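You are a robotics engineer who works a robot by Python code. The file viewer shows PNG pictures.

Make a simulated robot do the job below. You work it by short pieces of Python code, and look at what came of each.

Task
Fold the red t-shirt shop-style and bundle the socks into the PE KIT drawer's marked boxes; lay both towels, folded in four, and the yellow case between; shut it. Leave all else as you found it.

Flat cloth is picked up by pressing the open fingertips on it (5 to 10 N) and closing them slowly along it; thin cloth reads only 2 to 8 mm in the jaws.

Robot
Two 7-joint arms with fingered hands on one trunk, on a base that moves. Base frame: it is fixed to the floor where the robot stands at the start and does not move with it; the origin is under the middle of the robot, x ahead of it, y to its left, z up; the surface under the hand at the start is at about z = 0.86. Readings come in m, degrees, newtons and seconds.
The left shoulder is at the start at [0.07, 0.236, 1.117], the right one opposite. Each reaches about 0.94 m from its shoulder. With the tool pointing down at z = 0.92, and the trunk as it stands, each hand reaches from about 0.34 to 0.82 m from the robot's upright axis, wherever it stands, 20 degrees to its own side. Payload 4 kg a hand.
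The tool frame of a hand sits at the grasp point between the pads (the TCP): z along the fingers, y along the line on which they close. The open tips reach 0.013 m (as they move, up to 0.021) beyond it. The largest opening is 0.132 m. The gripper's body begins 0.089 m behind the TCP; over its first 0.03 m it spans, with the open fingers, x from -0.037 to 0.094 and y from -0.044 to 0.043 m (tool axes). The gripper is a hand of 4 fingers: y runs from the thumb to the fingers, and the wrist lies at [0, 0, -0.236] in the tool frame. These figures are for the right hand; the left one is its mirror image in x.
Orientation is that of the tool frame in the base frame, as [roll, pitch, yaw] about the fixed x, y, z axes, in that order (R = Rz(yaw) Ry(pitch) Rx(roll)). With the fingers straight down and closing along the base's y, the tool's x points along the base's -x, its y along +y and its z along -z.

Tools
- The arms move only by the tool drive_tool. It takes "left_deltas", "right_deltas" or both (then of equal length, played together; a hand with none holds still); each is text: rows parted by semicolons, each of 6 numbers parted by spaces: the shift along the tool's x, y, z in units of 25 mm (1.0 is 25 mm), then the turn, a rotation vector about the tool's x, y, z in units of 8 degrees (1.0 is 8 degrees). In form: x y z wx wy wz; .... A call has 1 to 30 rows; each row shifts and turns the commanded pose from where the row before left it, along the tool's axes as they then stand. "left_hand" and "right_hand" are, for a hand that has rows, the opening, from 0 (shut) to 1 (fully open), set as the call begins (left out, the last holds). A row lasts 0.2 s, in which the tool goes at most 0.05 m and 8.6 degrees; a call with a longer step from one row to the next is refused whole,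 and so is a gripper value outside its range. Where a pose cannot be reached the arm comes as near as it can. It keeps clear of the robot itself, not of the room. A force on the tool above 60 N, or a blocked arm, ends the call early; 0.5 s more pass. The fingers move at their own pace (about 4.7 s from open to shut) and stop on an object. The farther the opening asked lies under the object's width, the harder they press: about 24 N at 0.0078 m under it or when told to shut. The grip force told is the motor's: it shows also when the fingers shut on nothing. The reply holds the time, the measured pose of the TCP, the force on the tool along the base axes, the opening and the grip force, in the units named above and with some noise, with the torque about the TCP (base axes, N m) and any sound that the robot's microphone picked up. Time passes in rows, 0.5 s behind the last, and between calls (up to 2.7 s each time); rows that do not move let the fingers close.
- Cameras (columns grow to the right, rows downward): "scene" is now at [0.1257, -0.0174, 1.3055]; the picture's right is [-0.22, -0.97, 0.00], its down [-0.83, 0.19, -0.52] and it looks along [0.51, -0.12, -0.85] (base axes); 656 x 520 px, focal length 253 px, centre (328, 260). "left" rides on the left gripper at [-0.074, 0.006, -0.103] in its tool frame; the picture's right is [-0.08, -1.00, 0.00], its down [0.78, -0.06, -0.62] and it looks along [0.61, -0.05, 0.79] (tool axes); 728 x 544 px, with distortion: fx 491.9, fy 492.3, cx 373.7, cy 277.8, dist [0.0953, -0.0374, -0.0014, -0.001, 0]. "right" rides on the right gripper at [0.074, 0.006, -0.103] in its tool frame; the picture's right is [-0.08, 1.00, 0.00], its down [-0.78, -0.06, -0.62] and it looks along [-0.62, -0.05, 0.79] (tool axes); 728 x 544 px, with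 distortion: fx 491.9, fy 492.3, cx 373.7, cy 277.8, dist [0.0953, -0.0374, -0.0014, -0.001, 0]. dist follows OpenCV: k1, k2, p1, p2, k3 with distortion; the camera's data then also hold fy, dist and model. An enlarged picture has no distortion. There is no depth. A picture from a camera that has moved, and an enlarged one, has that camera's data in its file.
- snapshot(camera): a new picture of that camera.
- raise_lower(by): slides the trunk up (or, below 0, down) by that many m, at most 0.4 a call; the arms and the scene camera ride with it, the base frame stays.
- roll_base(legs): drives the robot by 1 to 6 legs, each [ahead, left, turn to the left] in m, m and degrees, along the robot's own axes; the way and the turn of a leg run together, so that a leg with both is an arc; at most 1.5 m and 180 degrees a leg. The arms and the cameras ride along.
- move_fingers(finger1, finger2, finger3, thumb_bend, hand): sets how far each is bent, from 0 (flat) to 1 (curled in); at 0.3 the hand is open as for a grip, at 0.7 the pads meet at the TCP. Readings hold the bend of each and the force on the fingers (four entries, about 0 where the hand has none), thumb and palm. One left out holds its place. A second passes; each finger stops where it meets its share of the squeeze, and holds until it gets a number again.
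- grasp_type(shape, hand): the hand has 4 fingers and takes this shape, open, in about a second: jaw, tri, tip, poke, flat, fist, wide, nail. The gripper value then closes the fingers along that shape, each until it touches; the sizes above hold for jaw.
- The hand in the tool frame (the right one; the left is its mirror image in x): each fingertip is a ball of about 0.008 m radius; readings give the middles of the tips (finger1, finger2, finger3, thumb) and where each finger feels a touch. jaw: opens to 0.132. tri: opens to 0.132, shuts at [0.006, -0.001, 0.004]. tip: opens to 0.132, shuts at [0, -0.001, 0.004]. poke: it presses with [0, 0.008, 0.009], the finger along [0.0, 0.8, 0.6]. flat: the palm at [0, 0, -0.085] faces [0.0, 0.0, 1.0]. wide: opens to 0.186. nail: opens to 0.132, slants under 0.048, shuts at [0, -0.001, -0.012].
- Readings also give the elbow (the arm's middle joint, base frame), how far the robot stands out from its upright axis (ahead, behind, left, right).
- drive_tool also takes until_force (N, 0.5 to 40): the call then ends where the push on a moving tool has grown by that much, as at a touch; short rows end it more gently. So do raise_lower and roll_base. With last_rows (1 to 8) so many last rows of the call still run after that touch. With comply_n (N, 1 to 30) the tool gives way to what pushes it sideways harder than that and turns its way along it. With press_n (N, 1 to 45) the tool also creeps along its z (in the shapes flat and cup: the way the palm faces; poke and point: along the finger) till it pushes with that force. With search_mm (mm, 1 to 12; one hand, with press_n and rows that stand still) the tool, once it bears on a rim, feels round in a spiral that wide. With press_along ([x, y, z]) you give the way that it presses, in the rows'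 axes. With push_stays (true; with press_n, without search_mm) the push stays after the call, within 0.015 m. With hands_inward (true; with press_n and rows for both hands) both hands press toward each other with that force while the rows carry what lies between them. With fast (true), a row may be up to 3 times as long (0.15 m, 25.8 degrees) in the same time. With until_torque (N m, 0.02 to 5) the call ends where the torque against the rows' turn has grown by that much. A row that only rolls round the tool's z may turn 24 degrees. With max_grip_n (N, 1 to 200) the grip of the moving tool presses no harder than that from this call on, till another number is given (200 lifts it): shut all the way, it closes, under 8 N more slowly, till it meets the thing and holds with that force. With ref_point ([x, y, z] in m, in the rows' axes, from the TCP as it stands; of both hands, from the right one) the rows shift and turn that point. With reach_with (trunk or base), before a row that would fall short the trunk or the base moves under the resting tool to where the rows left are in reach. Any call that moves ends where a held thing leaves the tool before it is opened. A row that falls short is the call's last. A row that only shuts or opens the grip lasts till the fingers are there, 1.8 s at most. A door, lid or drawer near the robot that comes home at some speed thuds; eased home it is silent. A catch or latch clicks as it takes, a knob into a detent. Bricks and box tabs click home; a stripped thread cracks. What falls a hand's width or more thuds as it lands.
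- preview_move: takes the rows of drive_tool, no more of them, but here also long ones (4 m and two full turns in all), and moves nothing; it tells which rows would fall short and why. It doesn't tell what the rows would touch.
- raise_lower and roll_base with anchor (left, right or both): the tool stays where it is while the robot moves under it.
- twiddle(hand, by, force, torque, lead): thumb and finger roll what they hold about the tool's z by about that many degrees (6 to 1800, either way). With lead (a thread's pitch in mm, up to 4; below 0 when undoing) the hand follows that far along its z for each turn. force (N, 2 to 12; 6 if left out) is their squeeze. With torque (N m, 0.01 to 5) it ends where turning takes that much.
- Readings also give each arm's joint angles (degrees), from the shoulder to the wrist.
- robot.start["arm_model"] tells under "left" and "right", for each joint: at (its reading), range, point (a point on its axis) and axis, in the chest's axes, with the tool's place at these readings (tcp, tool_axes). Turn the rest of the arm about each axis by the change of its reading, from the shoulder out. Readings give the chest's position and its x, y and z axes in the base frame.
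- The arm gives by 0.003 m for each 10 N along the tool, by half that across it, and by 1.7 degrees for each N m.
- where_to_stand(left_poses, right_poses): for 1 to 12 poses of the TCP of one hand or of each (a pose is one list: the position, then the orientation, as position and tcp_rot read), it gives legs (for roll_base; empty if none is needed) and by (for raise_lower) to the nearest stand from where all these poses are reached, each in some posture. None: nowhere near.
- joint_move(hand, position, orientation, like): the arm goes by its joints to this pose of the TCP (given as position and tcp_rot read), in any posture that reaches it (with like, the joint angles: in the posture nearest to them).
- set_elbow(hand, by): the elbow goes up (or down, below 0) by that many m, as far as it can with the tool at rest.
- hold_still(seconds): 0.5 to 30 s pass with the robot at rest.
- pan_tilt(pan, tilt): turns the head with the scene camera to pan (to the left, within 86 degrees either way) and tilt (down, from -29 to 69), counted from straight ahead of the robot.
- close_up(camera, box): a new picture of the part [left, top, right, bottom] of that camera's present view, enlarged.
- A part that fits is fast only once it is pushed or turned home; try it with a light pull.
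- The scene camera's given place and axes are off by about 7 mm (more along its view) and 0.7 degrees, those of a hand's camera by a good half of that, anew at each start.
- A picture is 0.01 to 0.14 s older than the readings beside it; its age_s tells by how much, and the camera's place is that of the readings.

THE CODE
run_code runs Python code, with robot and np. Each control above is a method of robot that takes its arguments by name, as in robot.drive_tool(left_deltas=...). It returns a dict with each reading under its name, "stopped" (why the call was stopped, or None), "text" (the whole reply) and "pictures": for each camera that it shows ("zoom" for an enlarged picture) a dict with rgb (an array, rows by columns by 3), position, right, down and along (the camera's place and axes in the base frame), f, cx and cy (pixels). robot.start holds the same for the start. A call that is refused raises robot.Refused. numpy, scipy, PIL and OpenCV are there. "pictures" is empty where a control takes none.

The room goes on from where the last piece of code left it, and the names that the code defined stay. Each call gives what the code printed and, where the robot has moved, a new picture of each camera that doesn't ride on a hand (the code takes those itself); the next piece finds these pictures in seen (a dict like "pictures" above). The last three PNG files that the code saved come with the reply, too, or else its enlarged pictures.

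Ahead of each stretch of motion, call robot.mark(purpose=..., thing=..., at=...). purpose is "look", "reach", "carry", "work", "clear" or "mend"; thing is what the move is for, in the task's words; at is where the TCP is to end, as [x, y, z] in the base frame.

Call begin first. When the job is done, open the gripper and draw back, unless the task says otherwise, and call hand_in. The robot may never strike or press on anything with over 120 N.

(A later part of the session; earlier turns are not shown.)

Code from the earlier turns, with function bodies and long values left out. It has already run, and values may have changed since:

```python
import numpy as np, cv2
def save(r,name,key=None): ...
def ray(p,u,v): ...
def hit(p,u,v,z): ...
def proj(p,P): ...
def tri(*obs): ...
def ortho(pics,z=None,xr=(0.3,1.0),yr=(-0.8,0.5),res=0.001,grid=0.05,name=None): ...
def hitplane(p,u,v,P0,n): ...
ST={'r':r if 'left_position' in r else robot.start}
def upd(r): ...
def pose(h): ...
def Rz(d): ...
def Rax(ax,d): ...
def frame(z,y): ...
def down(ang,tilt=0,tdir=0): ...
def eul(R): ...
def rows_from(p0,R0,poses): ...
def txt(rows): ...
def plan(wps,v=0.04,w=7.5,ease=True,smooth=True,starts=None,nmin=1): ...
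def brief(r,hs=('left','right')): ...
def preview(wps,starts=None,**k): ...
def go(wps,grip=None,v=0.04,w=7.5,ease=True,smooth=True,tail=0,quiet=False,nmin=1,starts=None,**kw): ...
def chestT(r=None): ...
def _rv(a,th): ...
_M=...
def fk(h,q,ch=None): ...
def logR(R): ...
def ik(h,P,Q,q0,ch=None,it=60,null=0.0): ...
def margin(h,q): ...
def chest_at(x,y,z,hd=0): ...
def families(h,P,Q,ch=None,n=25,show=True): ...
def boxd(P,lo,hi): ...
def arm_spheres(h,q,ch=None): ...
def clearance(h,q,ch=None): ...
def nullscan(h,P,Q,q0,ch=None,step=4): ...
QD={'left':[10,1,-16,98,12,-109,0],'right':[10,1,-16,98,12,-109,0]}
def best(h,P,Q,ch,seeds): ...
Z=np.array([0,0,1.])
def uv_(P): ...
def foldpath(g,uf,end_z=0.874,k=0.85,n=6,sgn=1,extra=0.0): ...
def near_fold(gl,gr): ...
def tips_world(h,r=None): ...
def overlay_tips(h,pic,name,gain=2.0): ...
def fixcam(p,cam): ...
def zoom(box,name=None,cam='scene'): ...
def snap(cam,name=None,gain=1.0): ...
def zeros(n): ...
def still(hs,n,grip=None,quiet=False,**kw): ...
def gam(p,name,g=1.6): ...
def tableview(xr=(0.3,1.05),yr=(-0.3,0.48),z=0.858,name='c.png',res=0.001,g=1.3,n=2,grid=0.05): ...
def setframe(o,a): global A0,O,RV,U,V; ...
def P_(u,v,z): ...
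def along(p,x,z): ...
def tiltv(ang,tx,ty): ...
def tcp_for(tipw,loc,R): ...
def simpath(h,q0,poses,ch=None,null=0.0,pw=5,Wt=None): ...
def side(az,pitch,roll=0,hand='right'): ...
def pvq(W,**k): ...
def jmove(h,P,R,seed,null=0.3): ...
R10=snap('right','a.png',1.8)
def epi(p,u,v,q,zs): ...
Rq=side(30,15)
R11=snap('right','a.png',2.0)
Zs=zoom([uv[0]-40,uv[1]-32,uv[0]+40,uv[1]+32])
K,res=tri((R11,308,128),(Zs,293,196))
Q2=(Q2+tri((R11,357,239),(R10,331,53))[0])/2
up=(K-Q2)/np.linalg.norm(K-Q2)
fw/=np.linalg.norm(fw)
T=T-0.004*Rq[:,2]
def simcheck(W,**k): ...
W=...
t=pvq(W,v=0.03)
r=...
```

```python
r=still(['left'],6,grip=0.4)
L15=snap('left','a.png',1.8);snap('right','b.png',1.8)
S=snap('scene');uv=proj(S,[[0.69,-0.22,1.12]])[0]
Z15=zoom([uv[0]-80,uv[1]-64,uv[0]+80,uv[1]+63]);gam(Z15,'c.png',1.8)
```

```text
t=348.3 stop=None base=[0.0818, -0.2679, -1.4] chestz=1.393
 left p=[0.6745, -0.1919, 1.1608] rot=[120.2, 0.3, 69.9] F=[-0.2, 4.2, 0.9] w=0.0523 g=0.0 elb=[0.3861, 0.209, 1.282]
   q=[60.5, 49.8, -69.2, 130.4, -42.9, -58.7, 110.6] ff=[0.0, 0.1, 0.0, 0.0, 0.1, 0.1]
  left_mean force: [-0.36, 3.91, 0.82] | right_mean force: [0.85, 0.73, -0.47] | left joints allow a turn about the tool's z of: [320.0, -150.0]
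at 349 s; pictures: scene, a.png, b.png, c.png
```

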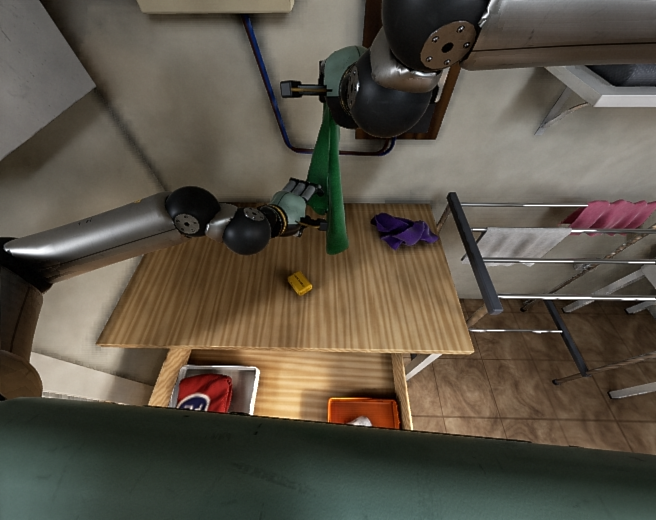

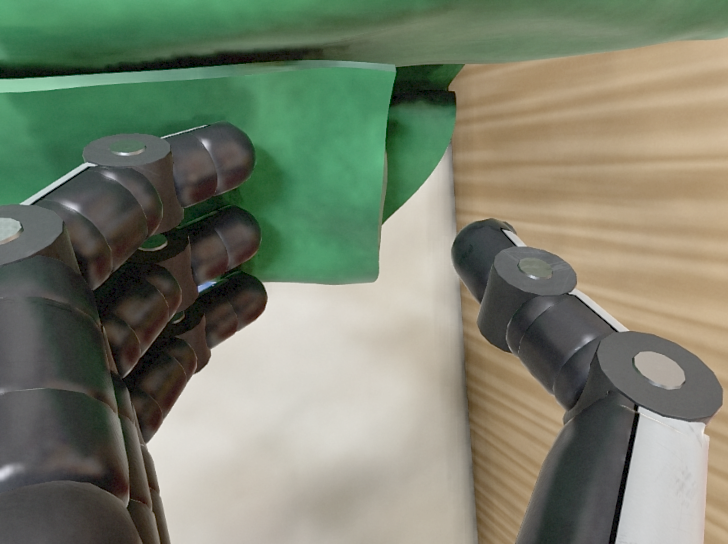

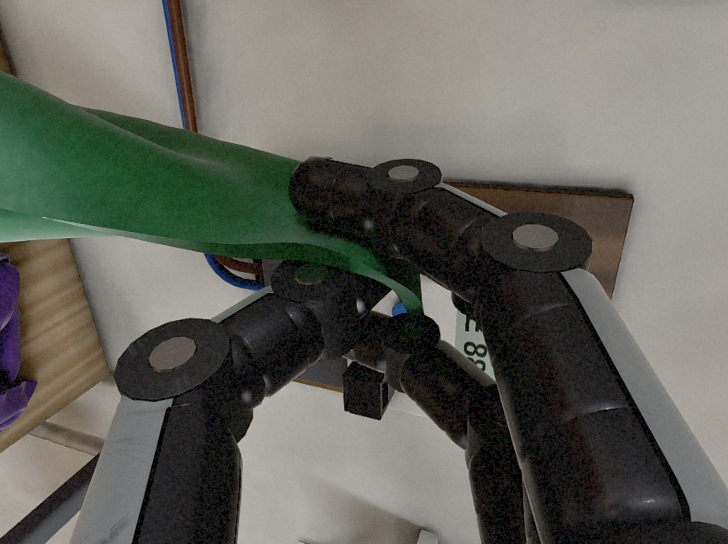

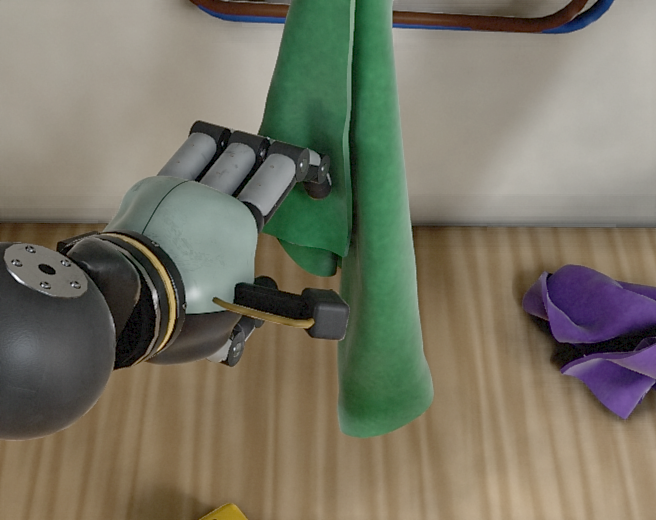

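```python
Pc,res=tri((L15,395,66),(Z15,347,257));print(Pc,res)
pl,Rl=pose('left');print('in tool',Rl.T@(Pc-pl));print(tips_world('left'))
for zz in (1.12,1.13,1.14,1.15):
    X=hit(L15,378,280,zz);print(zz,X,proj(Z15,[X]),Rl.T@(X-pl))
def edge_match(p,uv,q,ts):
    o,d=ray(p,*uv)
    for t in ts:
        X=o+d*t;print('  t=%.3f'%t,X,np.round(proj(q,[X])[0]))
edge_match(L15,(200,78),Z15,np.arange(0.11,0.17,0.01))
edge_match(L15,(378,280),Z15,np.arange(0.13,0.21,0.01))
gam(zoom([300,195,350,235]),'a.png',2.0)
```

```text
[ 0.6706 -0.2325  1.1463] [0.0015, 0.0015]
in tool [-0.0393 -0.0075  0.0163]
[[ 0.6871 -0.2204  1.1883]
 [ 0.6944 -0.1998  1.1878]
 [ 0.704  -0.1777  1.1875]
 [ 0.6612 -0.1866  1.127 ]]
1.12 [ 0.7362 -0.1556  1.12  ] [[239.2413 211.3875]] [ 0.0555 -0.0121  0.0597]
1.13 [ 0.7178 -0.1635  1.13  ] [[246.6135 219.5702]] [ 0.0417 -0.0109  0.0421]
1.14 [ 0.6994 -0.1715  1.14  ] [[254.4203 228.2354]] [ 0.0278 -0.0096  0.0245]
1.15 [ 0.681  -0.1794  1.15  ] [[262.7013 237.4269]] [ 0.014  -0.0084  0.0069]
  t=0.110 [ 0.6728 -0.2343  1.1889] [353. 201.]
  t=0.120 [ 0.6826 -0.2348  1.1867] [355. 192.]
  t=0.130 [ 0.6923 -0.2352  1.1846] [356. 184.]
  t=0.140 [ 0.7021 -0.2357  1.1824] [358. 176.]
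  t=0.150 [ 0.7118 -0.2362  1.1803] [360. 168.]
  t=0.160 [ 0.7216 -0.2366  1.1781] [362. 160.]
  t=0.170 [ 0.7313 -0.2371  1.1759] [363. 152.]
  t=0.130 [ 0.6724 -0.1831  1.1547] [267. 242.]
  t=0.140 [ 0.6806 -0.1796  1.1502] [263. 238.]
  t=0.150 [ 0.6888 -0.176   1.1457] [259. 233.]
  t=0.160 [ 0.697  -0.1725  1.1413] [255. 229.]
  t=0.170 [ 0.7052 -0.169   1.1368] [252. 225.]
  t=0.180 [ 0.7134 -0.1654  1.1324] [248. 222.]
  t=0.190 [ 0.7217 -0.1619  1.1279] [245. 218.]
  t=0.200 [ 0.7299 -0.1583  1.1234] [242. 214.]
at 352 s; pictures: a.png
```

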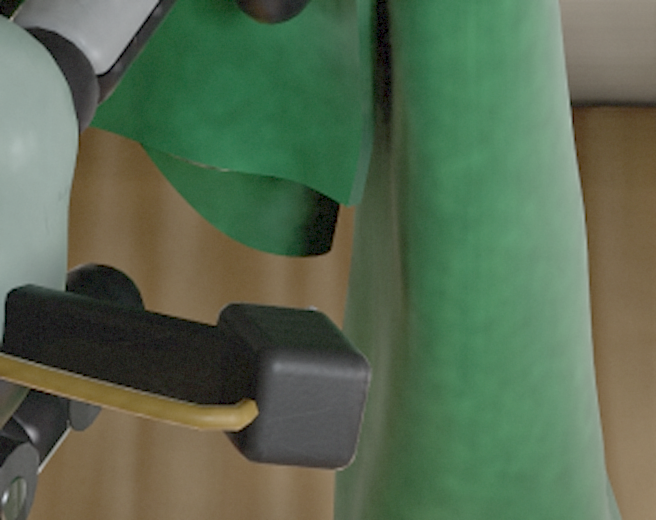

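```python
Rp=down(-22,112,-22);fwd=np.array([np.cos(np.radians(-22)),np.sin(np.radians(-22)),0])
T=np.array([0.679,-0.214,1.164])
W={'left':[(pl-0.012*fwd+[0,-0.005,-0.003],down(-21,80,-21)),(T-0.025*fwd-0.006*Z,Rp)]}
simcheck({'left':W['left']+[(T,Rp)]},v=0.02,w=6)
```

```text
left end q [ 31.  36. -84. 105.  63.  -1.  31.] elbow [0.32 0.15 1.14] min margin 12 clear 0.071 cab
every row is in reach
at 353 s; pictures: scene
```

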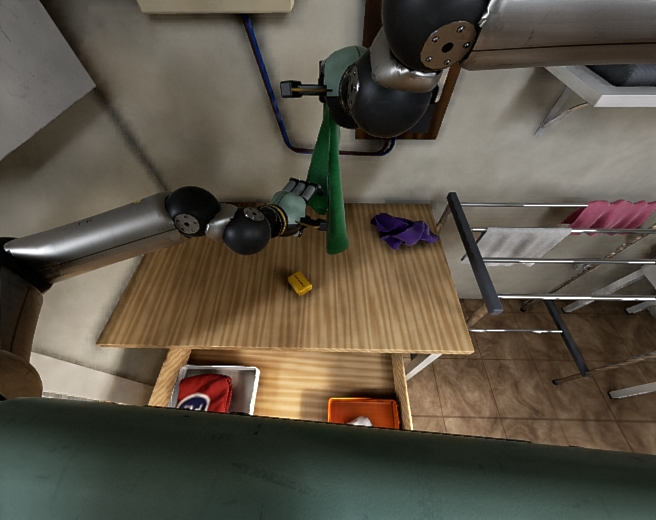

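```python
robot.mark(purpose='reach',thing='green towel',at=T.tolist())
r=go(W,grip={'left':0.45},v=0.02,w=6,tail=2)
L16=snap('left','a.png',1.8)
Z16=zoom([285,180,365,244]);gam(Z16,'b.png',2.0)
print(proj(L16,[Pc]),proj(Z16,[Pc]))
```

```text
t=355.2 stop=None base=[0.0818, -0.2679, -1.4] chestz=1.393
 left p=[0.6551, -0.2042, 1.1584] rot=[67.9, -0.2, 68.1] F=[-1.8, 4.2, 2.1] w=0.0588 g=0.1 elb=[0.3089, 0.1579, 1.1421]
   q=[29.4, 38.9, -86.1, 108.8, 66.4, 0.2, 29.1] ff=[0.1, 0.1, 0.0, 0.0, 0.0, 0.0]
  left_mean force: [-1.7, 4.19, 2.18] | right_mean force: [0.85, 0.49, -0.17] | left joints allow a turn about the tool's z of: [200.0, -150.0]
[[433.5712 150.678 ]] [[353.1344 250.8428]]
at 356 s; pictures: scene, a.png, b.png
```

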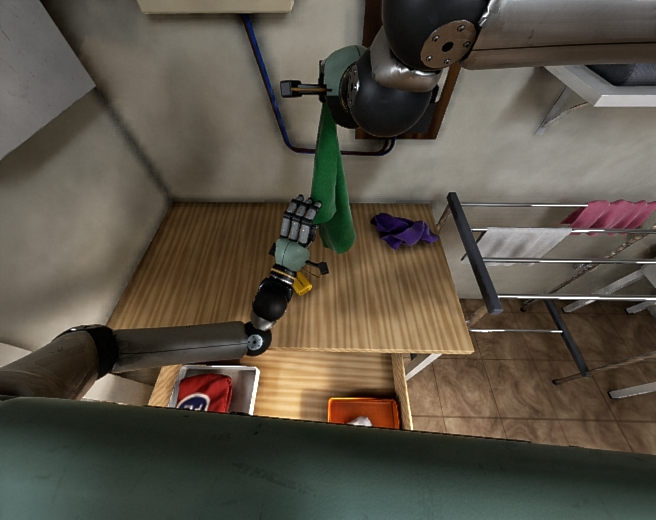

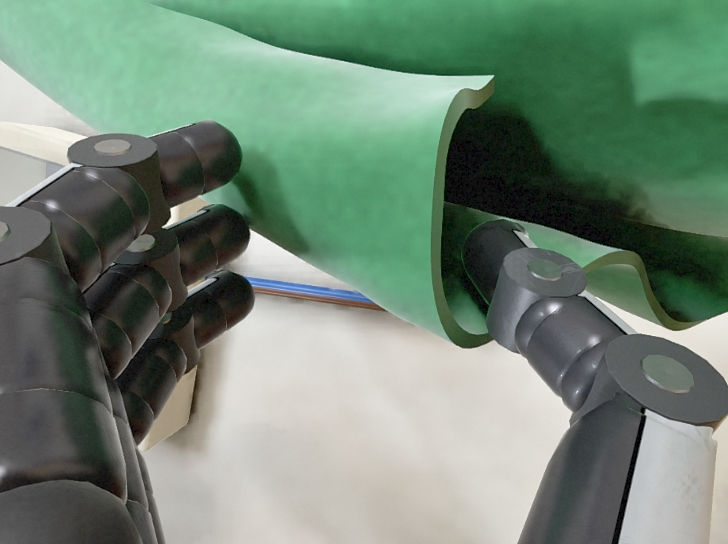

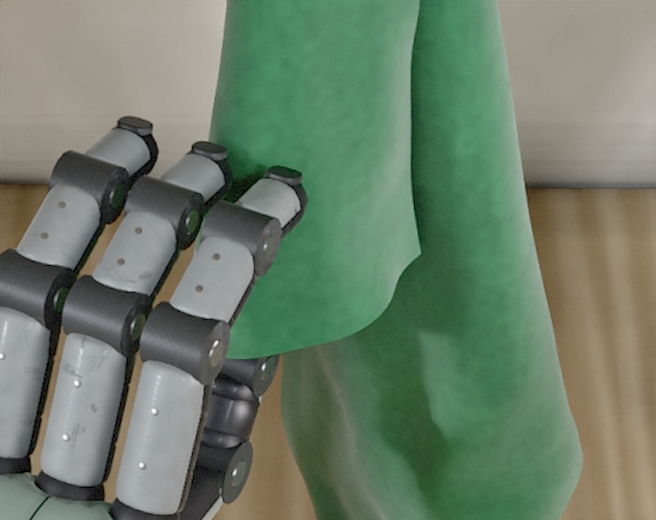

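```python
pl,Rl=pose('left')
Pc,res=tri((L16,493,77),(Z16,421,256));print(Pc,res,'tool',Rl.T@(Pc-pl))
def curve_match(p,uv,q,curve,ts=np.arange(0.05,0.4,0.0005)):
    o,d=ray(p,*uv);X=o+d*ts[:,None];w=proj(q,X);c=np.array(curve,float)
    dense=np.concatenate([np.linspace(c[i],c[i+1],30) for i in range(len(c)-1)])
    D=np.linalg.norm(w[:,None]-dense[None],axis=2).min(1);i=D.argmin();return X[i],D[i]
cv_=[(421,256),(402,275),(388,305),(365,328),(325,343),(275,355),(228,359)]
for uv in [(462,90),(445,115),(437,170),(432,240)]:
    X,d=curve_match(L16,uv,Z16,cv_);print(uv,X,round(d,1),'tool',Rl.T@(X-pl))
print(tips_world('left'))
```

```text
[ 0.6788 -0.2529  1.1374] [0.0001, 0.0001] tool [-0.0364 -0.0344  0.0294]
(462, 90) [ 0.6653 -0.2474  1.1419] 0.3 tool [-0.0364 -0.0248  0.0175]
(445, 115) [ 0.6486 -0.2405  1.141 ] 0.3 tool [-0.0362 -0.0188  0.0004]
(437, 170) [ 0.6418 -0.2296  1.1385] 0.3 tool [-0.0286 -0.0173 -0.0101]
(432, 240) [ 0.6386 -0.2159  1.1354] 0.2 tool [-0.0171 -0.0172 -0.0188]
[[ 0.6377 -0.2219  1.1954]
 [ 0.6455 -0.2011  1.1956]
 [ 0.654  -0.1791  1.1952]
 [ 0.6718 -0.2112  1.1241]]
at 356 s; pictures: none, as the robot has not moved
```

```python
Rp=down(-8,112,-8);T=np.array([0.651,-0.234,1.157])
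print(pvq({'left':[(T,Rp)]},v=0.012,w=5))
r=go({'left':[(T,Rp)]},v=0.012,w=5)
snap('left','a.png',1.8);gam(zoom([285,180,365,244]),'c.png',2.0)
```

```text
every row is in reach
t=359.0 stop=None base=[0.0818, -0.2679, -1.4] chestz=1.393
 left p=[0.6509, -0.2346, 1.1565] rot=[68.0, -0.2, 81.7] F=[-1.8, 4.1, 1.6] w=0.0588 g=0.0 elb=[0.283, 0.0761, 1.085]
   q=[20.0, 23.6, -77.2, 104.9, 71.5, 0.1, 11.5] ff=[0.1, 0.1, 0.0, 0.0, 0.1, 0.0]
  left joints allow a turn about the tool's z of: [180.0, -170.0]
at 359 s; pictures: scene, a.png, c.png
```

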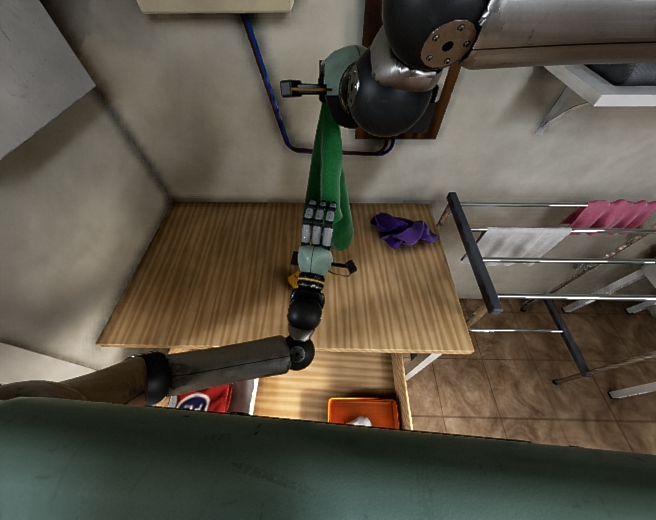

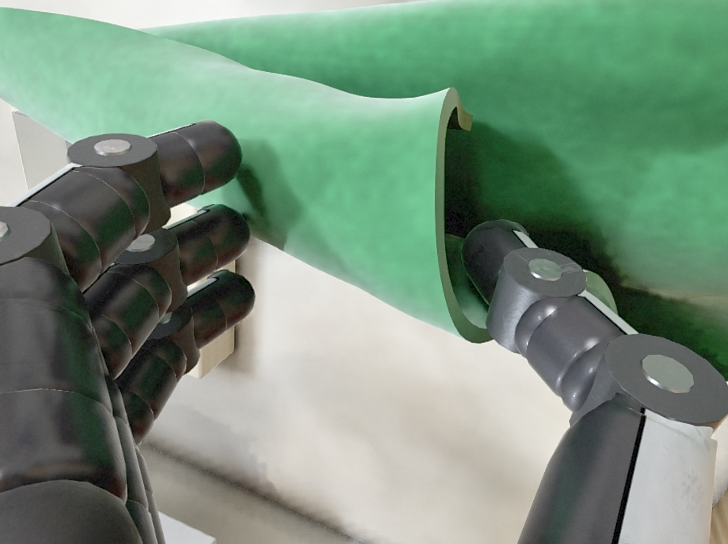

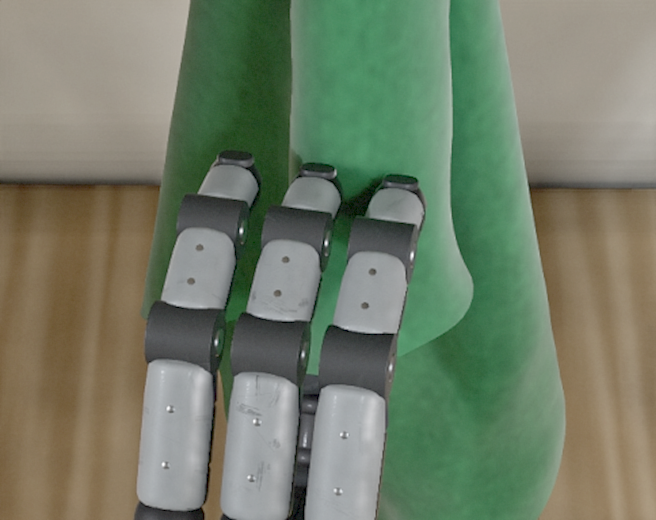

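```python
import inspect
pL=snap('left','a.png'); pR=snap('right','b.png'); pS=zoom([265,120,405,260],'c.png')
print(pose('left'),pose('right'))
```

```text
(array([ 0.6509, -0.2346,  1.1565]), array([[ 0.1444, -0.3712,  0.9173],
       [ 0.9895,  0.0509, -0.1351],
       [ 0.0035,  0.9272,  0.3746]])) (array([ 0.7018, -0.2532,  1.3988]), array([[-0.2538,  0.3368,  0.9067],
       [ 0.9673,  0.0833,  0.2398],
       [ 0.0052,  0.9379, -0.3469]]))
at 362 s; pictures: a.png, b.png, c.png
```

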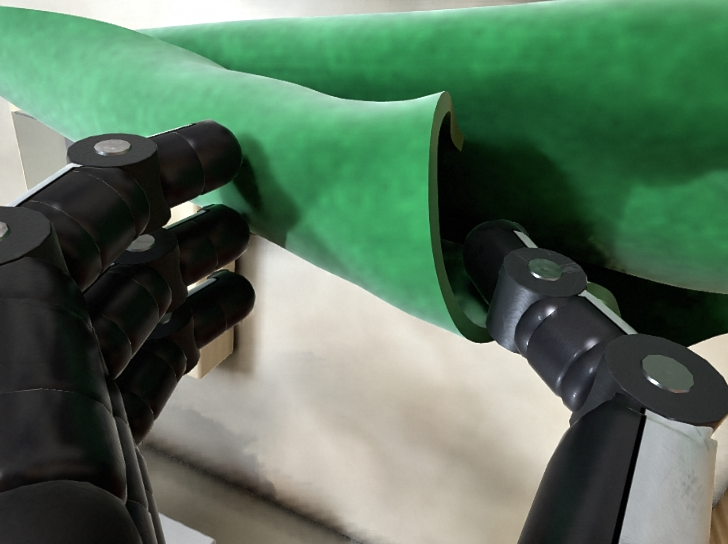

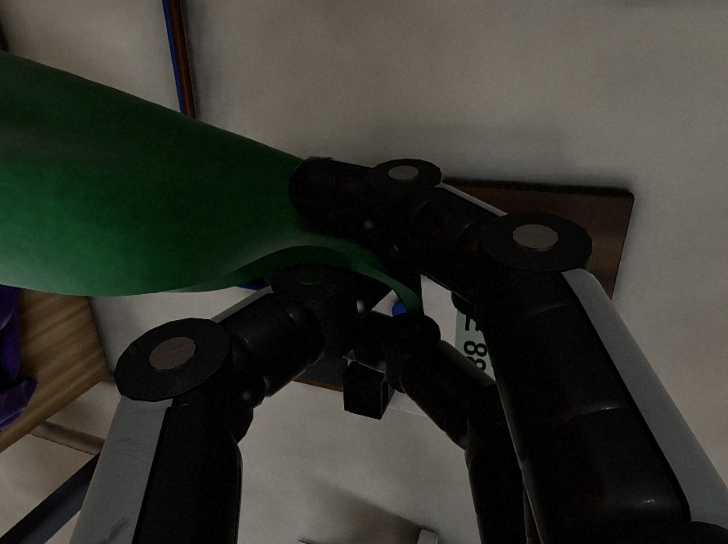

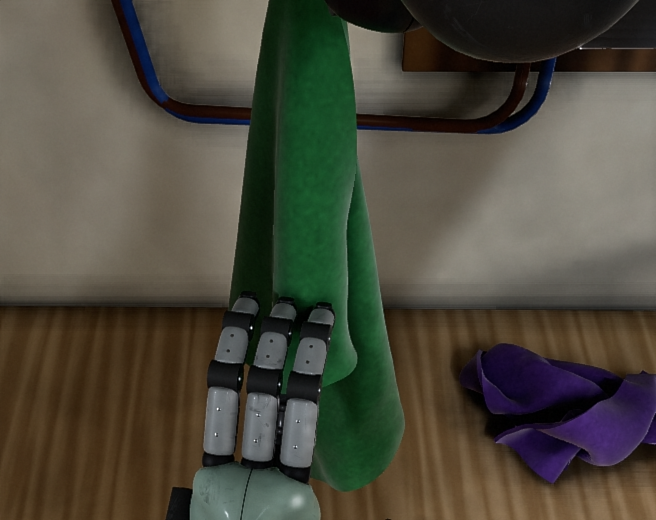

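```python
z1=zoom([380,50,640,370],'a.png','left'); gam(z1,'a.png',1.8)
z2=zoom([300,170,370,235],'b.png'); gam(z2,'b.png',1.5)
print(z1['rgb'].shape,z2['rgb'].shape, tips_world('left'))
```

```text
(543, 728, 3) (520, 656, 3) [[ 0.6382 -0.2559  1.1936]
 [ 0.6409 -0.2339  1.1937]
 [ 0.644  -0.2105  1.1933]
 [ 0.6687 -0.2375  1.1222]]
at 362 s; pictures: a.png, b.png
```

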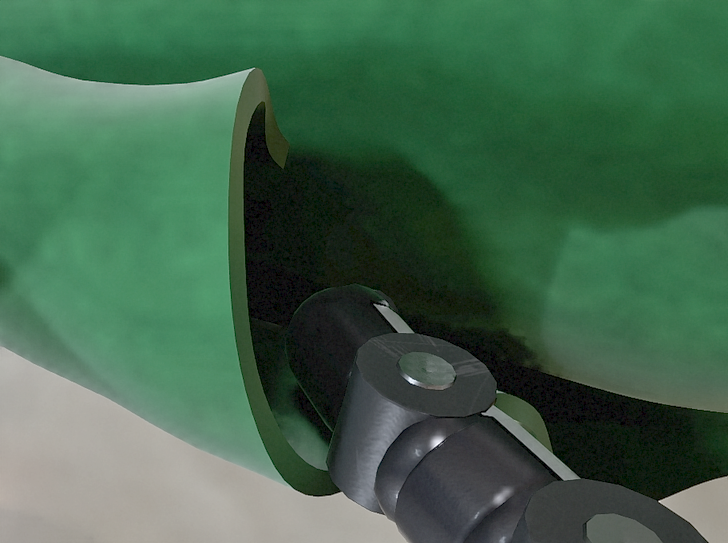

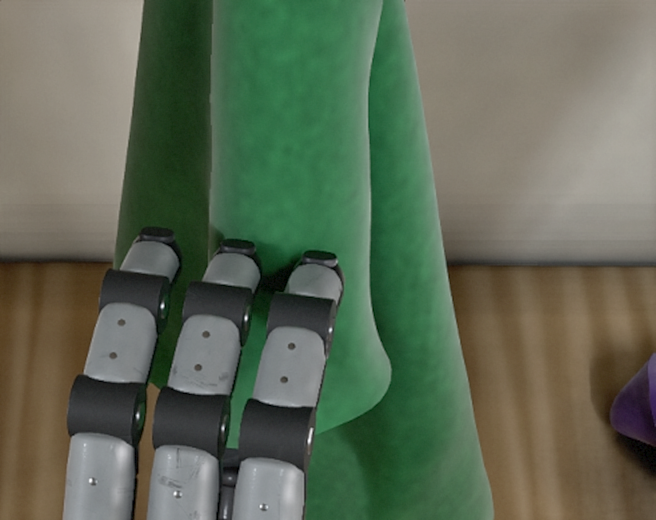

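```python
print(tri((z1,258,70),(z2,391,372)))
print(tri((z1,236,180),(z2,325,428)))
print(tri((z1,233,160),(z2,345,420)))
def ray(p,u,v):
    d=np.array(p['along'])+np.array(p['right'])*(u-p['cx'])/p['f']+np.array(p['down'])*(v-p['cy'])/p['f']
    return np.array(p['position']),d/np.linalg.norm(d)
for uv in [(287,158),(258,70),(236,180),(245,330),(280,460),(310,495)]:
    o,d=ray(z1,*uv)
    print(uv,[np.round(o+d*t,3) for t in (0.11,0.13,0.15,0.17,0.19)])
```

```text
(array([ 0.6594, -0.2724,  1.1409]), [0.0028, 0.0028])
(array([ 0.6415, -0.2579,  1.1364]), [0.0076, 0.0076])
(array([ 0.6429, -0.2618,  1.1378]), [0.0055, 0.0055])
(287, 158) [array([ 0.65 , -0.267,  1.134]), array([ 0.67 , -0.262,  1.137]), array([ 0.689, -0.258,  1.14 ]), array([ 0.708, -0.253,  1.143]), array([ 0.727, -0.248,  1.146])]
(258, 70) [array([ 0.651, -0.276,  1.139]), array([ 0.671, -0.273,  1.144]), array([ 0.69 , -0.27 ,  1.148]), array([ 0.709, -0.267,  1.152]), array([ 0.729, -0.264,  1.156])]
(236, 180) [array([ 0.649, -0.264,  1.139]), array([ 0.667, -0.258,  1.143]), array([ 0.686, -0.253,  1.147]), array([ 0.705, -0.248,  1.151]), array([ 0.724, -0.242,  1.155])]
(245, 330) [array([ 0.643, -0.246,  1.133]), array([ 0.661, -0.238,  1.136]), array([ 0.679, -0.23 ,  1.139]), array([ 0.697, -0.221,  1.142]), array([ 0.715, -0.213,  1.145])]
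(280, 460) [array([ 0.637, -0.233,  1.124]), array([ 0.654, -0.222,  1.125]), array([ 0.67 , -0.212,  1.127]), array([ 0.687, -0.201,  1.128]), array([ 0.704, -0.19 ,  1.129])]
(310, 495) [array([ 0.635, -0.231,  1.119]), array([ 0.652, -0.219,  1.12 ]), array([ 0.668, -0.208,  1.12 ]), array([ 0.685, -0.197,  1.121]), array([ 0.701, -0.185,  1.121])]
at 362 s; pictures: none, as the robot has not moved
```

```python
qr=np.array(ST['r']['right_joint angles']);ql=np.array(ST['r']['left_joint angles'])
print(qr,ql,_M['right']['rg'],_M['left']['rg'])
pr,Rr=pose('right');pl,Rl=pose('left')
for yaw in (5,-5,-15,-25,-35):
  for tilt in (70,60,80):
    q,e,pts=ik('right',pr,down(yaw,tilt,yaw),qr,null=0.1)
    print('R',yaw,tilt,np.round(q),round(e,4),np.round(pts[3],2))
for yaw in (0,10,20,30):
  for y in (-0.25,-0.2):
    q,e,pts=ik('left',[0.655,y,1.155],down(yaw,115,yaw),ql,null=0.1)
    print('L',yaw,y,np.round(q),round(e,4),np.round(pts[3],2))
```

```text
[120.3  21.7 -92.4 118.5 -73.8 -40.3 170.7] [ 20.   23.6 -77.2 104.9  71.5   0.1  11.5] [[ -66.  170.]
 [ -23.  147.]
 [-147.  147.]
 [   2.  144.]
 [ -84.   84.]
 [-115.  115.]
 [-172.  172.]] [[ -66.  170.]
 [ -23.  147.]
 [-147.  147.]
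 [   2.  144.]
 [ -84.   84.]
 [-115.  115.]
 [-172.  172.]]
R 5 70 [114.  18. -86. 112. -84. -43. 172.] 0.029 [ 0.46 -0.59  1.53]
R 5 60 [120.  15. -88. 106. -84. -28. 172.] 0.0174 [ 0.45 -0.57  1.57]
R 5 80 [107.  19. -85. 116. -84. -61. 172.] 0.0333 [ 0.47 -0.59  1.49]
R -5 70 [117.  14. -89. 103. -84. -40. 172.] 0.0678 [ 0.46 -0.56  1.55]
R -5 60 [124.  10. -93.  96. -84. -22. 172.] 0.0532 [ 0.44 -0.54  1.59]
R -5 80 [107.  16. -87. 109. -84. -61. 172.] 0.0736 [ 0.48 -0.58  1.5 ]
R -15 70 [124.   5. -96.  90. -84. -30. 172.] 0.1033 [ 0.44 -0.51  1.58]
R -15 60 [ 131.   -1. -102.   80.  -84.  -10.  172.] 0.0834 [ 0.42 -0.47  1.62]
R -15 80 [108.  12. -89. 101. -84. -61. 172.] 0.1128 [ 0.48 -0.55  1.5 ]
R -25 70 [ 135.  -23. -121.   55.  -84.    3.  172.] 0.1222 [ 0.38 -0.35  1.6 ]
R -25 60 [ 138.  -23. -127.   50.  -84.   19.  172.] 0.105 [ 0.37 -0.35  1.61]
R -25 80 [ 131.  -23. -118.   55.  -84.  -13.  172.] 0.1449 [ 0.4  -0.35  1.58]
R -35 70 [ 136.  -23. -125.   53.  -84.    7.  172.] 0.1367 [ 0.38 -0.35  1.6 ]
R -35 60 [ 138.  -23. -147.   37.  -84.   48.  172.] 0.182 [ 0.38 -0.36  1.61]
R -35 80 [ 132.  -23. -122.   53.  -84.   -8.  172.] 0.1585 [ 0.4  -0.35  1.59]
L 0 -0.25 [  4.   7. -55.  98.  57.  16.  -0.] 0.0 [ 0.21 -0.02  1.05]
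L 0 -0.2 [  3.  14. -53. 103.  56.  14.   3.] 0.0 [0.2  0.03 1.05]
L 10 -0.25 [  2.  -3. -51.  93.  59.  22.  -7.] 0.0 [ 0.19 -0.08  1.05]
L 10 -0.2 [  1.   4. -48.  99.  58.  19.  -5.] 0.0 [ 0.18 -0.03  1.05]
L 20 -0.25 [  2. -13. -46.  86.  63.  29. -10.] 0.0 [ 0.19 -0.13  1.06]
L 20 -0.2 [ -0.  -6. -44.  93.  61.  26. -10.] 0.0 [ 0.18 -0.09  1.05]
L 30 -0.25 [  4. -23. -41.  75.  69.  38. -10.] 0.0 [ 0.2  -0.19  1.08]
L 30 -0.2 [  1. -16. -40.  85.  66.  34. -12.] 0.0 [ 0.19 -0.15  1.07]
at 362 s; pictures: none, as the robot has not moved
```

```python
RL=down(8,115,8)
W={'left':[([0.643,-0.243,1.153],down(0,114,0)),([0.647,-0.257,1.158],RL)]}
simcheck(W,v=0.012,w=4)
robot.mark(purpose='reach',thing='green towel, second corner',at=[0.647,-0.257,1.158])
go(W,grip={'left':0.38},v=0.012,w=4,tail=2)
pL=snap('left','a.png',1.3); z2=zoom([300,170,370,235],'b.png'); gam(z2,'b.png',1.5)
print(tips_world('left'))
```

```text
left end q [ 10.   3. -64.  92.  73.  14.  -1.] elbow [ 0.24 -0.04  1.05] min margin 10 clear 0.271 frame
every row is in reach
t=364.2 stop=None base=[0.0818, -0.2679, -1.4] chestz=1.393
 left p=[0.6473, -0.2566, 1.1589] rot=[64.8, 0.0, 98.2] F=[-1.9, 3.7, 1.6] w=0.0504 g=0.1 elb=[0.24, -0.041, 1.054]
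   q=[11.0, 3.6, -65.3, 92.8, 74.4, 13.1, -0.9] ff=[0.1, 0.1, 0.0, 0.1, 0.0, 0.0]
  left_mean force: [-2.08, 3.79, 1.62] | right_mean force: [0.8, 0.62, -0.24] | left joints allow a turn about the tool's z of: [170.0, -170.0]
[[ 0.641  -0.2804  1.1912]
 [ 0.639  -0.2577  1.1918]
 [ 0.6336 -0.235   1.1904]
 [ 0.6656 -0.2539  1.1298]]
at 365 s; pictures: scene, a.png, b.png
```

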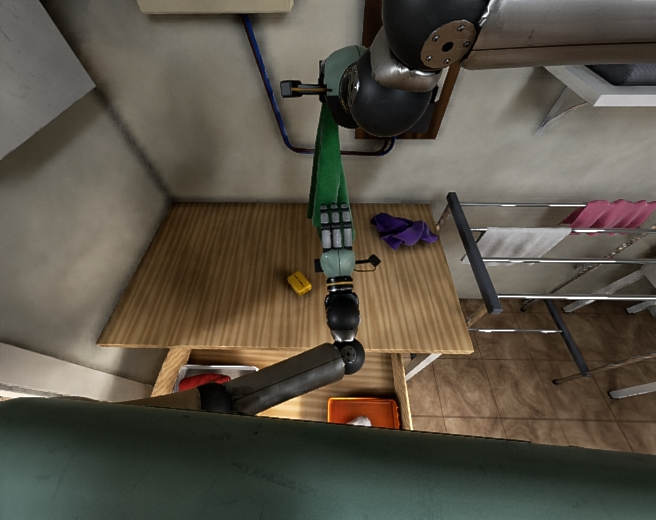

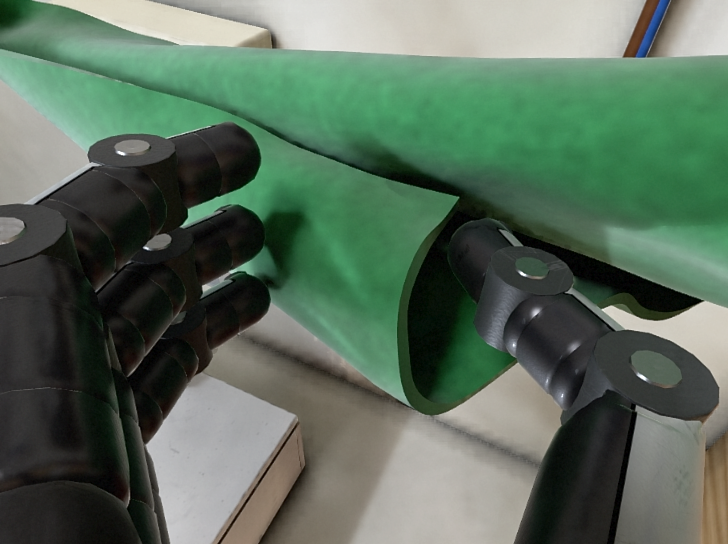

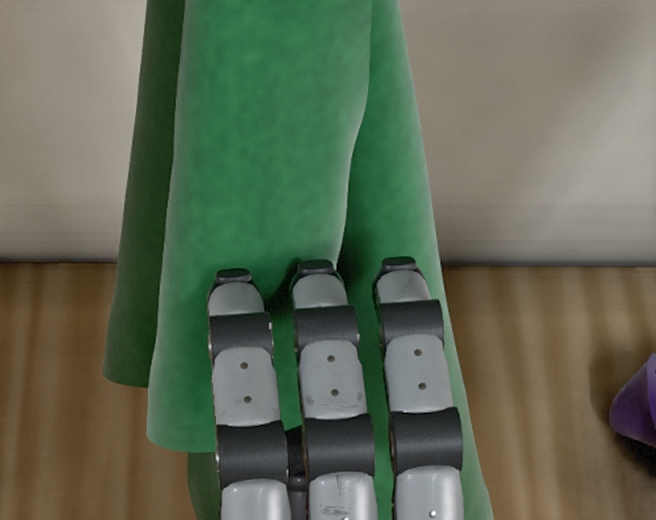

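```python
z1=zoom([200,80,560,430],'a.png','left'); gam(z1,'a.png',1.5)
for uv in [(460,197),(420,255),(402,330),(425,410),(400,181),(330,157),(270,132)]:
    out=[]
    for x in (0.645,0.655,0.665,0.675,0.685):
        o,d=ray(pL,*uv)
        import cv2
        K=np.array([[491.9,0,373.7],[0,492.3,277.8],[0,0,1]]);un=cv2.undistortPoints(np.array([[uv]],float),K,np.array([0.0953,-0.0374,-0.0014,-0.001,0]))[0,0]
        d=np.array(pL['along'])+np.array(pL['right'])*un[0]+np.array(pL['down'])*un[1]
        P=o+d*(x-o[0])/d[0];out.append((np.round(P,3).tolist(),np.round(proj(z2,P)).tolist()))
    print(uv,out)
```

```text
(460, 197) [([0.645, -0.284, 1.132], [[432.0, 428.0]]), ([0.655, -0.276, 1.134], [[409.0, 398.0]]), ([0.665, -0.269, 1.136], [[387.0, 368.0]]), ([0.675, -0.262, 1.139], [[365.0, 339.0]]), ([0.685, -0.254, 1.141], [[343.0, 310.0]])]
(420, 255) [([0.645, -0.265, 1.139], [[372.0, 410.0]]), ([0.655, -0.255, 1.142], [[342.0, 377.0]]), ([0.665, -0.246, 1.145], [[312.0, 344.0]]), ([0.675, -0.236, 1.148], [[283.0, 313.0]]), ([0.685, -0.227, 1.151], [[254.0, 281.0]])]
(402, 330) [([0.645, -0.236, 1.142], [[275.0, 399.0]]), ([0.655, -0.223, 1.145], [[234.0, 365.0]]), ([0.665, -0.209, 1.148], [[193.0, 331.0]]), ([0.675, -0.196, 1.152], [[153.0, 298.0]]), ([0.685, -0.183, 1.155], [[113.0, 265.0]])]
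(425, 410) [([0.645, -0.201, 1.131], [[161.0, 416.0]]), ([0.655, -0.183, 1.134], [[108.0, 385.0]]), ([0.665, -0.166, 1.136], [[55.0, 354.0]]), ([0.675, -0.148, 1.138], [[3.0, 324.0]]), ([0.685, -0.131, 1.14], [[-49.0, 293.0]])]
(400, 181) [([0.645, -0.283, 1.145], [[434.0, 398.0]]), ([0.655, -0.276, 1.149], [[411.0, 364.0]]), ([0.665, -0.269, 1.153], [[388.0, 330.0]]), ([0.675, -0.261, 1.157], [[366.0, 296.0]]), ([0.685, -0.254, 1.16], [[344.0, 262.0]])]
(330, 157) [([0.645, -0.284, 1.161], [[441.0, 359.0]]), ([0.655, -0.277, 1.167], [[418.0, 318.0]]), ([0.665, -0.27, 1.173], [[396.0, 279.0]]), ([0.675, -0.263, 1.179], [[373.0, 239.0]]), ([0.685, -0.256, 1.185], [[351.0, 199.0]])]
(270, 132) [([0.645, -0.286, 1.176], [[451.0, 322.0]]), ([0.655, -0.279, 1.184], [[429.0, 276.0]]), ([0.665, -0.272, 1.192], [[407.0, 230.0]]), ([0.675, -0.265, 1.2], [[385.0, 184.0]]), ([0.685, -0.258, 1.207], [[363.0, 138.0]])]
at 366 s; pictures: a.png
```

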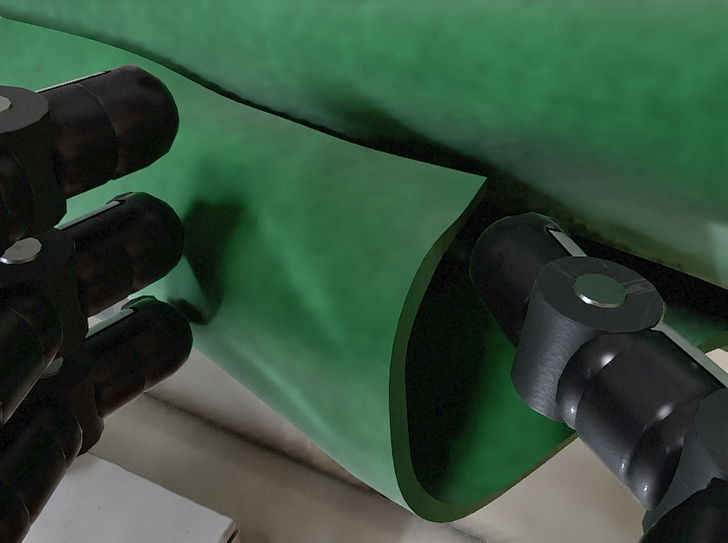

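```python
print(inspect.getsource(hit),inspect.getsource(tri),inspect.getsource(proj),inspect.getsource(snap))
import cv2
def ray(p,u,v):
    if p.get('dist') is not None and np.any(p['dist']):
        K=np.array([[p['f'],0,p['cx']],[0,p.get('fy',p['f']),p['cy']],[0,0,1]],float)
        a,b=cv2.undistortPoints(np.array([[[u,v]]],float),K,np.array(p['dist'],float))[0,0]
    else: a,b=(u-p['cx'])/p['f'],(v-p['cy'])/p.get('fy',p['f'])
    d=np.array(p['along'])+np.array(p['right'])*a+np.array(p['down'])*b
    return np.array(p['position'],float),d/np.linalg.norm(d)
o,d=ray(pL,460,197);print(proj(pL,o+0.15*d), {k:v for k,v in pL.items() if k!='rgb'})
pr,Rr=pose('right')
for roll in (30,50,70):
    simcheck({'right':[(pr,Rr@Rax([0,0,1],roll))]},v=0.012,w=5)
```

```text
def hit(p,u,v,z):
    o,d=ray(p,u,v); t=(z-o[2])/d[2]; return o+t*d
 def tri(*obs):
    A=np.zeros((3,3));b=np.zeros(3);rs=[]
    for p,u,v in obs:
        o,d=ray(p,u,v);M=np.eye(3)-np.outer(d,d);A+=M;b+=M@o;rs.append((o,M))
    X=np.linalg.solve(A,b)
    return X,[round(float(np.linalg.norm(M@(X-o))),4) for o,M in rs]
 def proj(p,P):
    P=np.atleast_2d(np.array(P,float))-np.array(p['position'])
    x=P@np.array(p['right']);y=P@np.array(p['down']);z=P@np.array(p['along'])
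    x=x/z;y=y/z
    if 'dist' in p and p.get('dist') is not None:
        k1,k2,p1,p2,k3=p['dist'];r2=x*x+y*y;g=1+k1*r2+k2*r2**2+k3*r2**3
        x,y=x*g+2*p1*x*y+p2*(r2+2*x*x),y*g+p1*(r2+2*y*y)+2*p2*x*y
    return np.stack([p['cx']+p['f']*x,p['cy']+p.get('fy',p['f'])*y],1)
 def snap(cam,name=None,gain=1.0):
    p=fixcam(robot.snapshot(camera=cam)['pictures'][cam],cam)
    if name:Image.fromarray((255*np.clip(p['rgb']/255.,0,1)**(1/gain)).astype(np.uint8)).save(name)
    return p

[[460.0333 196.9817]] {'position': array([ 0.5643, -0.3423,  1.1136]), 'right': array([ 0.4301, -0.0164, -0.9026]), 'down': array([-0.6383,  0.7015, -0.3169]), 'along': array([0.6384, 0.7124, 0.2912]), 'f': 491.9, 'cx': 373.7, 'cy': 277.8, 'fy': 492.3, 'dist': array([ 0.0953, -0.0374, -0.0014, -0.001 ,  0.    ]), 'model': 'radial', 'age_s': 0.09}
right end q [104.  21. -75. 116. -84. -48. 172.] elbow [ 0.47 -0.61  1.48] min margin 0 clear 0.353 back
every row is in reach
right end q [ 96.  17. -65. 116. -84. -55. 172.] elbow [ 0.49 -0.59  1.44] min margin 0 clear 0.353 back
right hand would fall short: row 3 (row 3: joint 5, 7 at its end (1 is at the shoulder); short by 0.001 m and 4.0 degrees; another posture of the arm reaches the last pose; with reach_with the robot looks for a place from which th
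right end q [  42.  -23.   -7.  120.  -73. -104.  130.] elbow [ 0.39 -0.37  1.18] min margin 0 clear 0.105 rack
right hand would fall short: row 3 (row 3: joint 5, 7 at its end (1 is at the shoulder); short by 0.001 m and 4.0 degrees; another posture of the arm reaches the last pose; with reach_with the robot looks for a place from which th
at 366 s; pictures: scene
```

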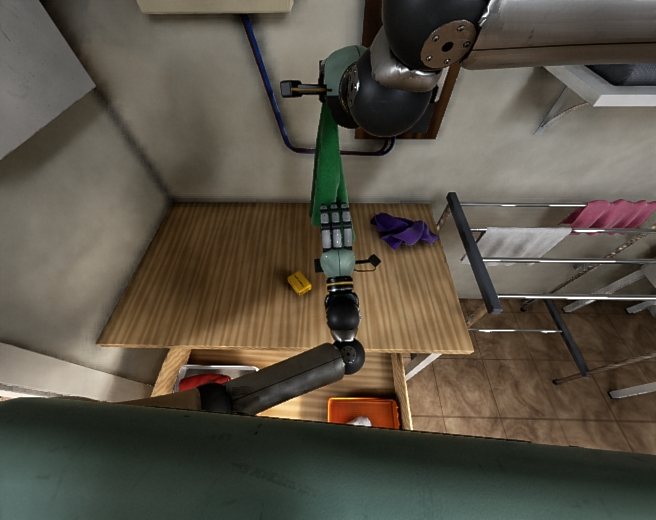

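```python
print(QD)
for roll in (0,25,50):
  for yaw,tilt in ((15,70),(15,85),(0,80)):
    R=down(yaw,tilt,yaw)@Rax([0,0,1],roll);out=[]
    for s in ([40,10,-10,110,0,-60,0],[40,20,-30,110,-60,-60,100],[40,20,20,110,60,-60,-100],[60,40,-60,110,70,20,0],[60,40,-60,110,70,20,-100]):
        q,e,pts=ik('right',pr,R,s,null=0.3)
        if e<0.002:out.append((np.round(q).astype(int).tolist(),np.round(pts[3],2).tolist()))
    print(roll,yaw,tilt,out)
```

```text
{'left': [10, 1, -16, 98, 12, -109, 0], 'right': [10, 1, -16, 98, 12, -109, 0]}
0 15 70 [([51, 4, -43, 122, 24, -96, 13], [0.44, -0.51, 1.19]), ([46, -1, -33, 122, -3, -95, 27], [0.42, -0.48, 1.17]), ([55, 7, -49, 121, 39, -97, 5], [0.45, -0.53, 1.21])]
0 15 85 [([60, 22, -65, 125, 36, -79, 27], [0.44, -0.61, 1.24]), ([64, 25, -55, 126, -29, -79, 85], [0.45, -0.63, 1.27]), ([48, 3, -55, 123, 74, -72, -30], [0.42, -0.5, 1.17]), ([60, 19, -66, 125, 48, -78, 15], [0.45, -0.6, 1.23]), ([52, 7, -59, 123, 73, -74, -22], [0.43, -0.52, 1.19])]
0 0 80 [([80, 19, -78, 120, 22, -100, 57], [0.48, -0.59, 1.34]), ([66, 14, -57, 120, -20, -100, 78], [0.47, -0.57, 1.27])]
25 15 70 [([53, 5, -45, 121, 30, -96, 34], [0.44, -0.52, 1.2]), ([46, -1, -33, 122, -2, -95, 51], [0.42, -0.49, 1.17])]
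25 15 85 [([60, 21, -65, 125, 39, -79, 49], [0.44, -0.61, 1.24]), ([62, 25, -58, 126, -8, -79, 92], [0.44, -0.63, 1.26]), ([47, 2, -54, 123, 74, -72, -6], [0.42, -0.49, 1.17]), ([58, 15, -65, 124, 62, -77, 23], [0.45, -0.57, 1.22]), ([51, 6, -59, 123, 73, -74, 1], [0.43, -0.52, 1.19])]
25 0 80 [([81, 19, -80, 120, 25, -101, 81], [0.48, -0.59, 1.35]), ([69, 16, -62, 120, -11, -100, 98], [0.47, -0.58, 1.28])]
50 15 70 [([54, 6, -47, 121, 34, -96, 57], [0.44, -0.52, 1.21]), ([47, 0, -35, 122, 2, -95, 74], [0.42, -0.49, 1.17]), ([130, 20, -105, 119, -63, -37, -137], [0.41, -0.6, 1.6])]
50 15 85 [([60, 20, -66, 125, 44, -79, 69], [0.45, -0.6, 1.24]), ([61, 24, -62, 126, 17, -79, 95], [0.44, -0.63, 1.25]), ([48, 2, -55, 123, 74, -72, 20], [0.42, -0.5, 1.17]), ([54, 9, -62, 123, 71, -75, 33], [0.44, -0.54, 1.2]), ([125, 19, -108, 124, -63, -61, -133], [0.43, -0.59, 1.58])]
50 0 80 [([83, 19, -82, 119, 30, -101, 103], [0.48, -0.59, 1.36]), ([75, 18, -71, 120, 8, -100, 114], [0.48, -0.59, 1.32])]
at 366 s; pictures: none, as the robot has not moved
```

```python
qr=np.array(ST['r']['right_joint angles'])
ns=nullscan('right',pr,Rr,qr)
for q in ns[::2]:print(np.round(q),np.round(fk('right',q)[2][3],2))
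Rt=down(15,70,15)@Rax([0,0,1],50)
qt,e,_=ik('right',pr,Rt,[47,0,-35,122,2,-95,74],null=0.3)
for s in np.linspace(0,1,7):
    p,R,pts,_=fk('right',qr+(qt-qr)*s);print(round(s,2),np.round(p,3),np.round(R[:,2],2),np.round(R[:,1],2),np.round(pts[3],2))
```

```text
[ 127.   21. -100.  119.  -67.  -38.  172.] [ 0.42 -0.61  1.59]
[118.  22. -90. 118. -74. -41. 169.] [ 0.44 -0.61  1.55]
[109.  22. -81. 117. -82. -45. 166.] [ 0.46 -0.61  1.51]
0.0 [ 0.697 -0.252  1.402] [ 0.91  0.24 -0.34] [0.33 0.09 0.94] [ 0.44 -0.61  1.56]
0.17 [ 0.659 -0.145  1.41 ] [ 0.83  0.51 -0.23] [0.24 0.04 0.97] [ 0.47 -0.59  1.51]
0.33 [ 0.627 -0.088  1.45 ] [ 0.78  0.62 -0.06] [ 0.17 -0.12  0.98] [ 0.49 -0.57  1.44]
0.5 [ 0.622 -0.086  1.493] [0.81 0.59 0.07] [ 0.14 -0.32  0.94] [ 0.49 -0.56  1.38]
0.67 [ 0.646 -0.127  1.509] [0.89 0.46 0.08] [ 0.17 -0.48  0.86] [ 0.49 -0.54  1.31]
0.83 [ 0.681 -0.191  1.477] [ 0.95  0.32 -0.08] [ 0.26 -0.6   0.75] [ 0.47 -0.53  1.25]
1.0 [ 0.702 -0.254  1.399] [ 0.91  0.24 -0.34] [ 0.41 -0.68  0.6 ] [ 0.43 -0.51  1.19]
at 366 s; pictures: none, as the robot has not moved
```

```python
robot.mark(purpose='reach',thing='green towel, second corner',at=[0.59,-0.25,1.135])
go({'left':[([0.59,-0.25,1.135],RL)]},v=0.03,quiet=True)
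robot.mark(purpose='work',thing='green towel: turn its free corner to the left hand',at=[0.70,-0.25,1.40])
try:
    r=jmove('right',[0.70,-0.25,1.40],Rt,qt)
except robot.Refused as e: print('refused',e)
pL=snap('left','a.png',1.3); z2=zoom([280,130,390,240],'b.png'); gam(z2,'b.png',1.5)
```

```text
refused it found no way there; nothing moved
at 368 s; pictures: scene, a.png, b.png
```

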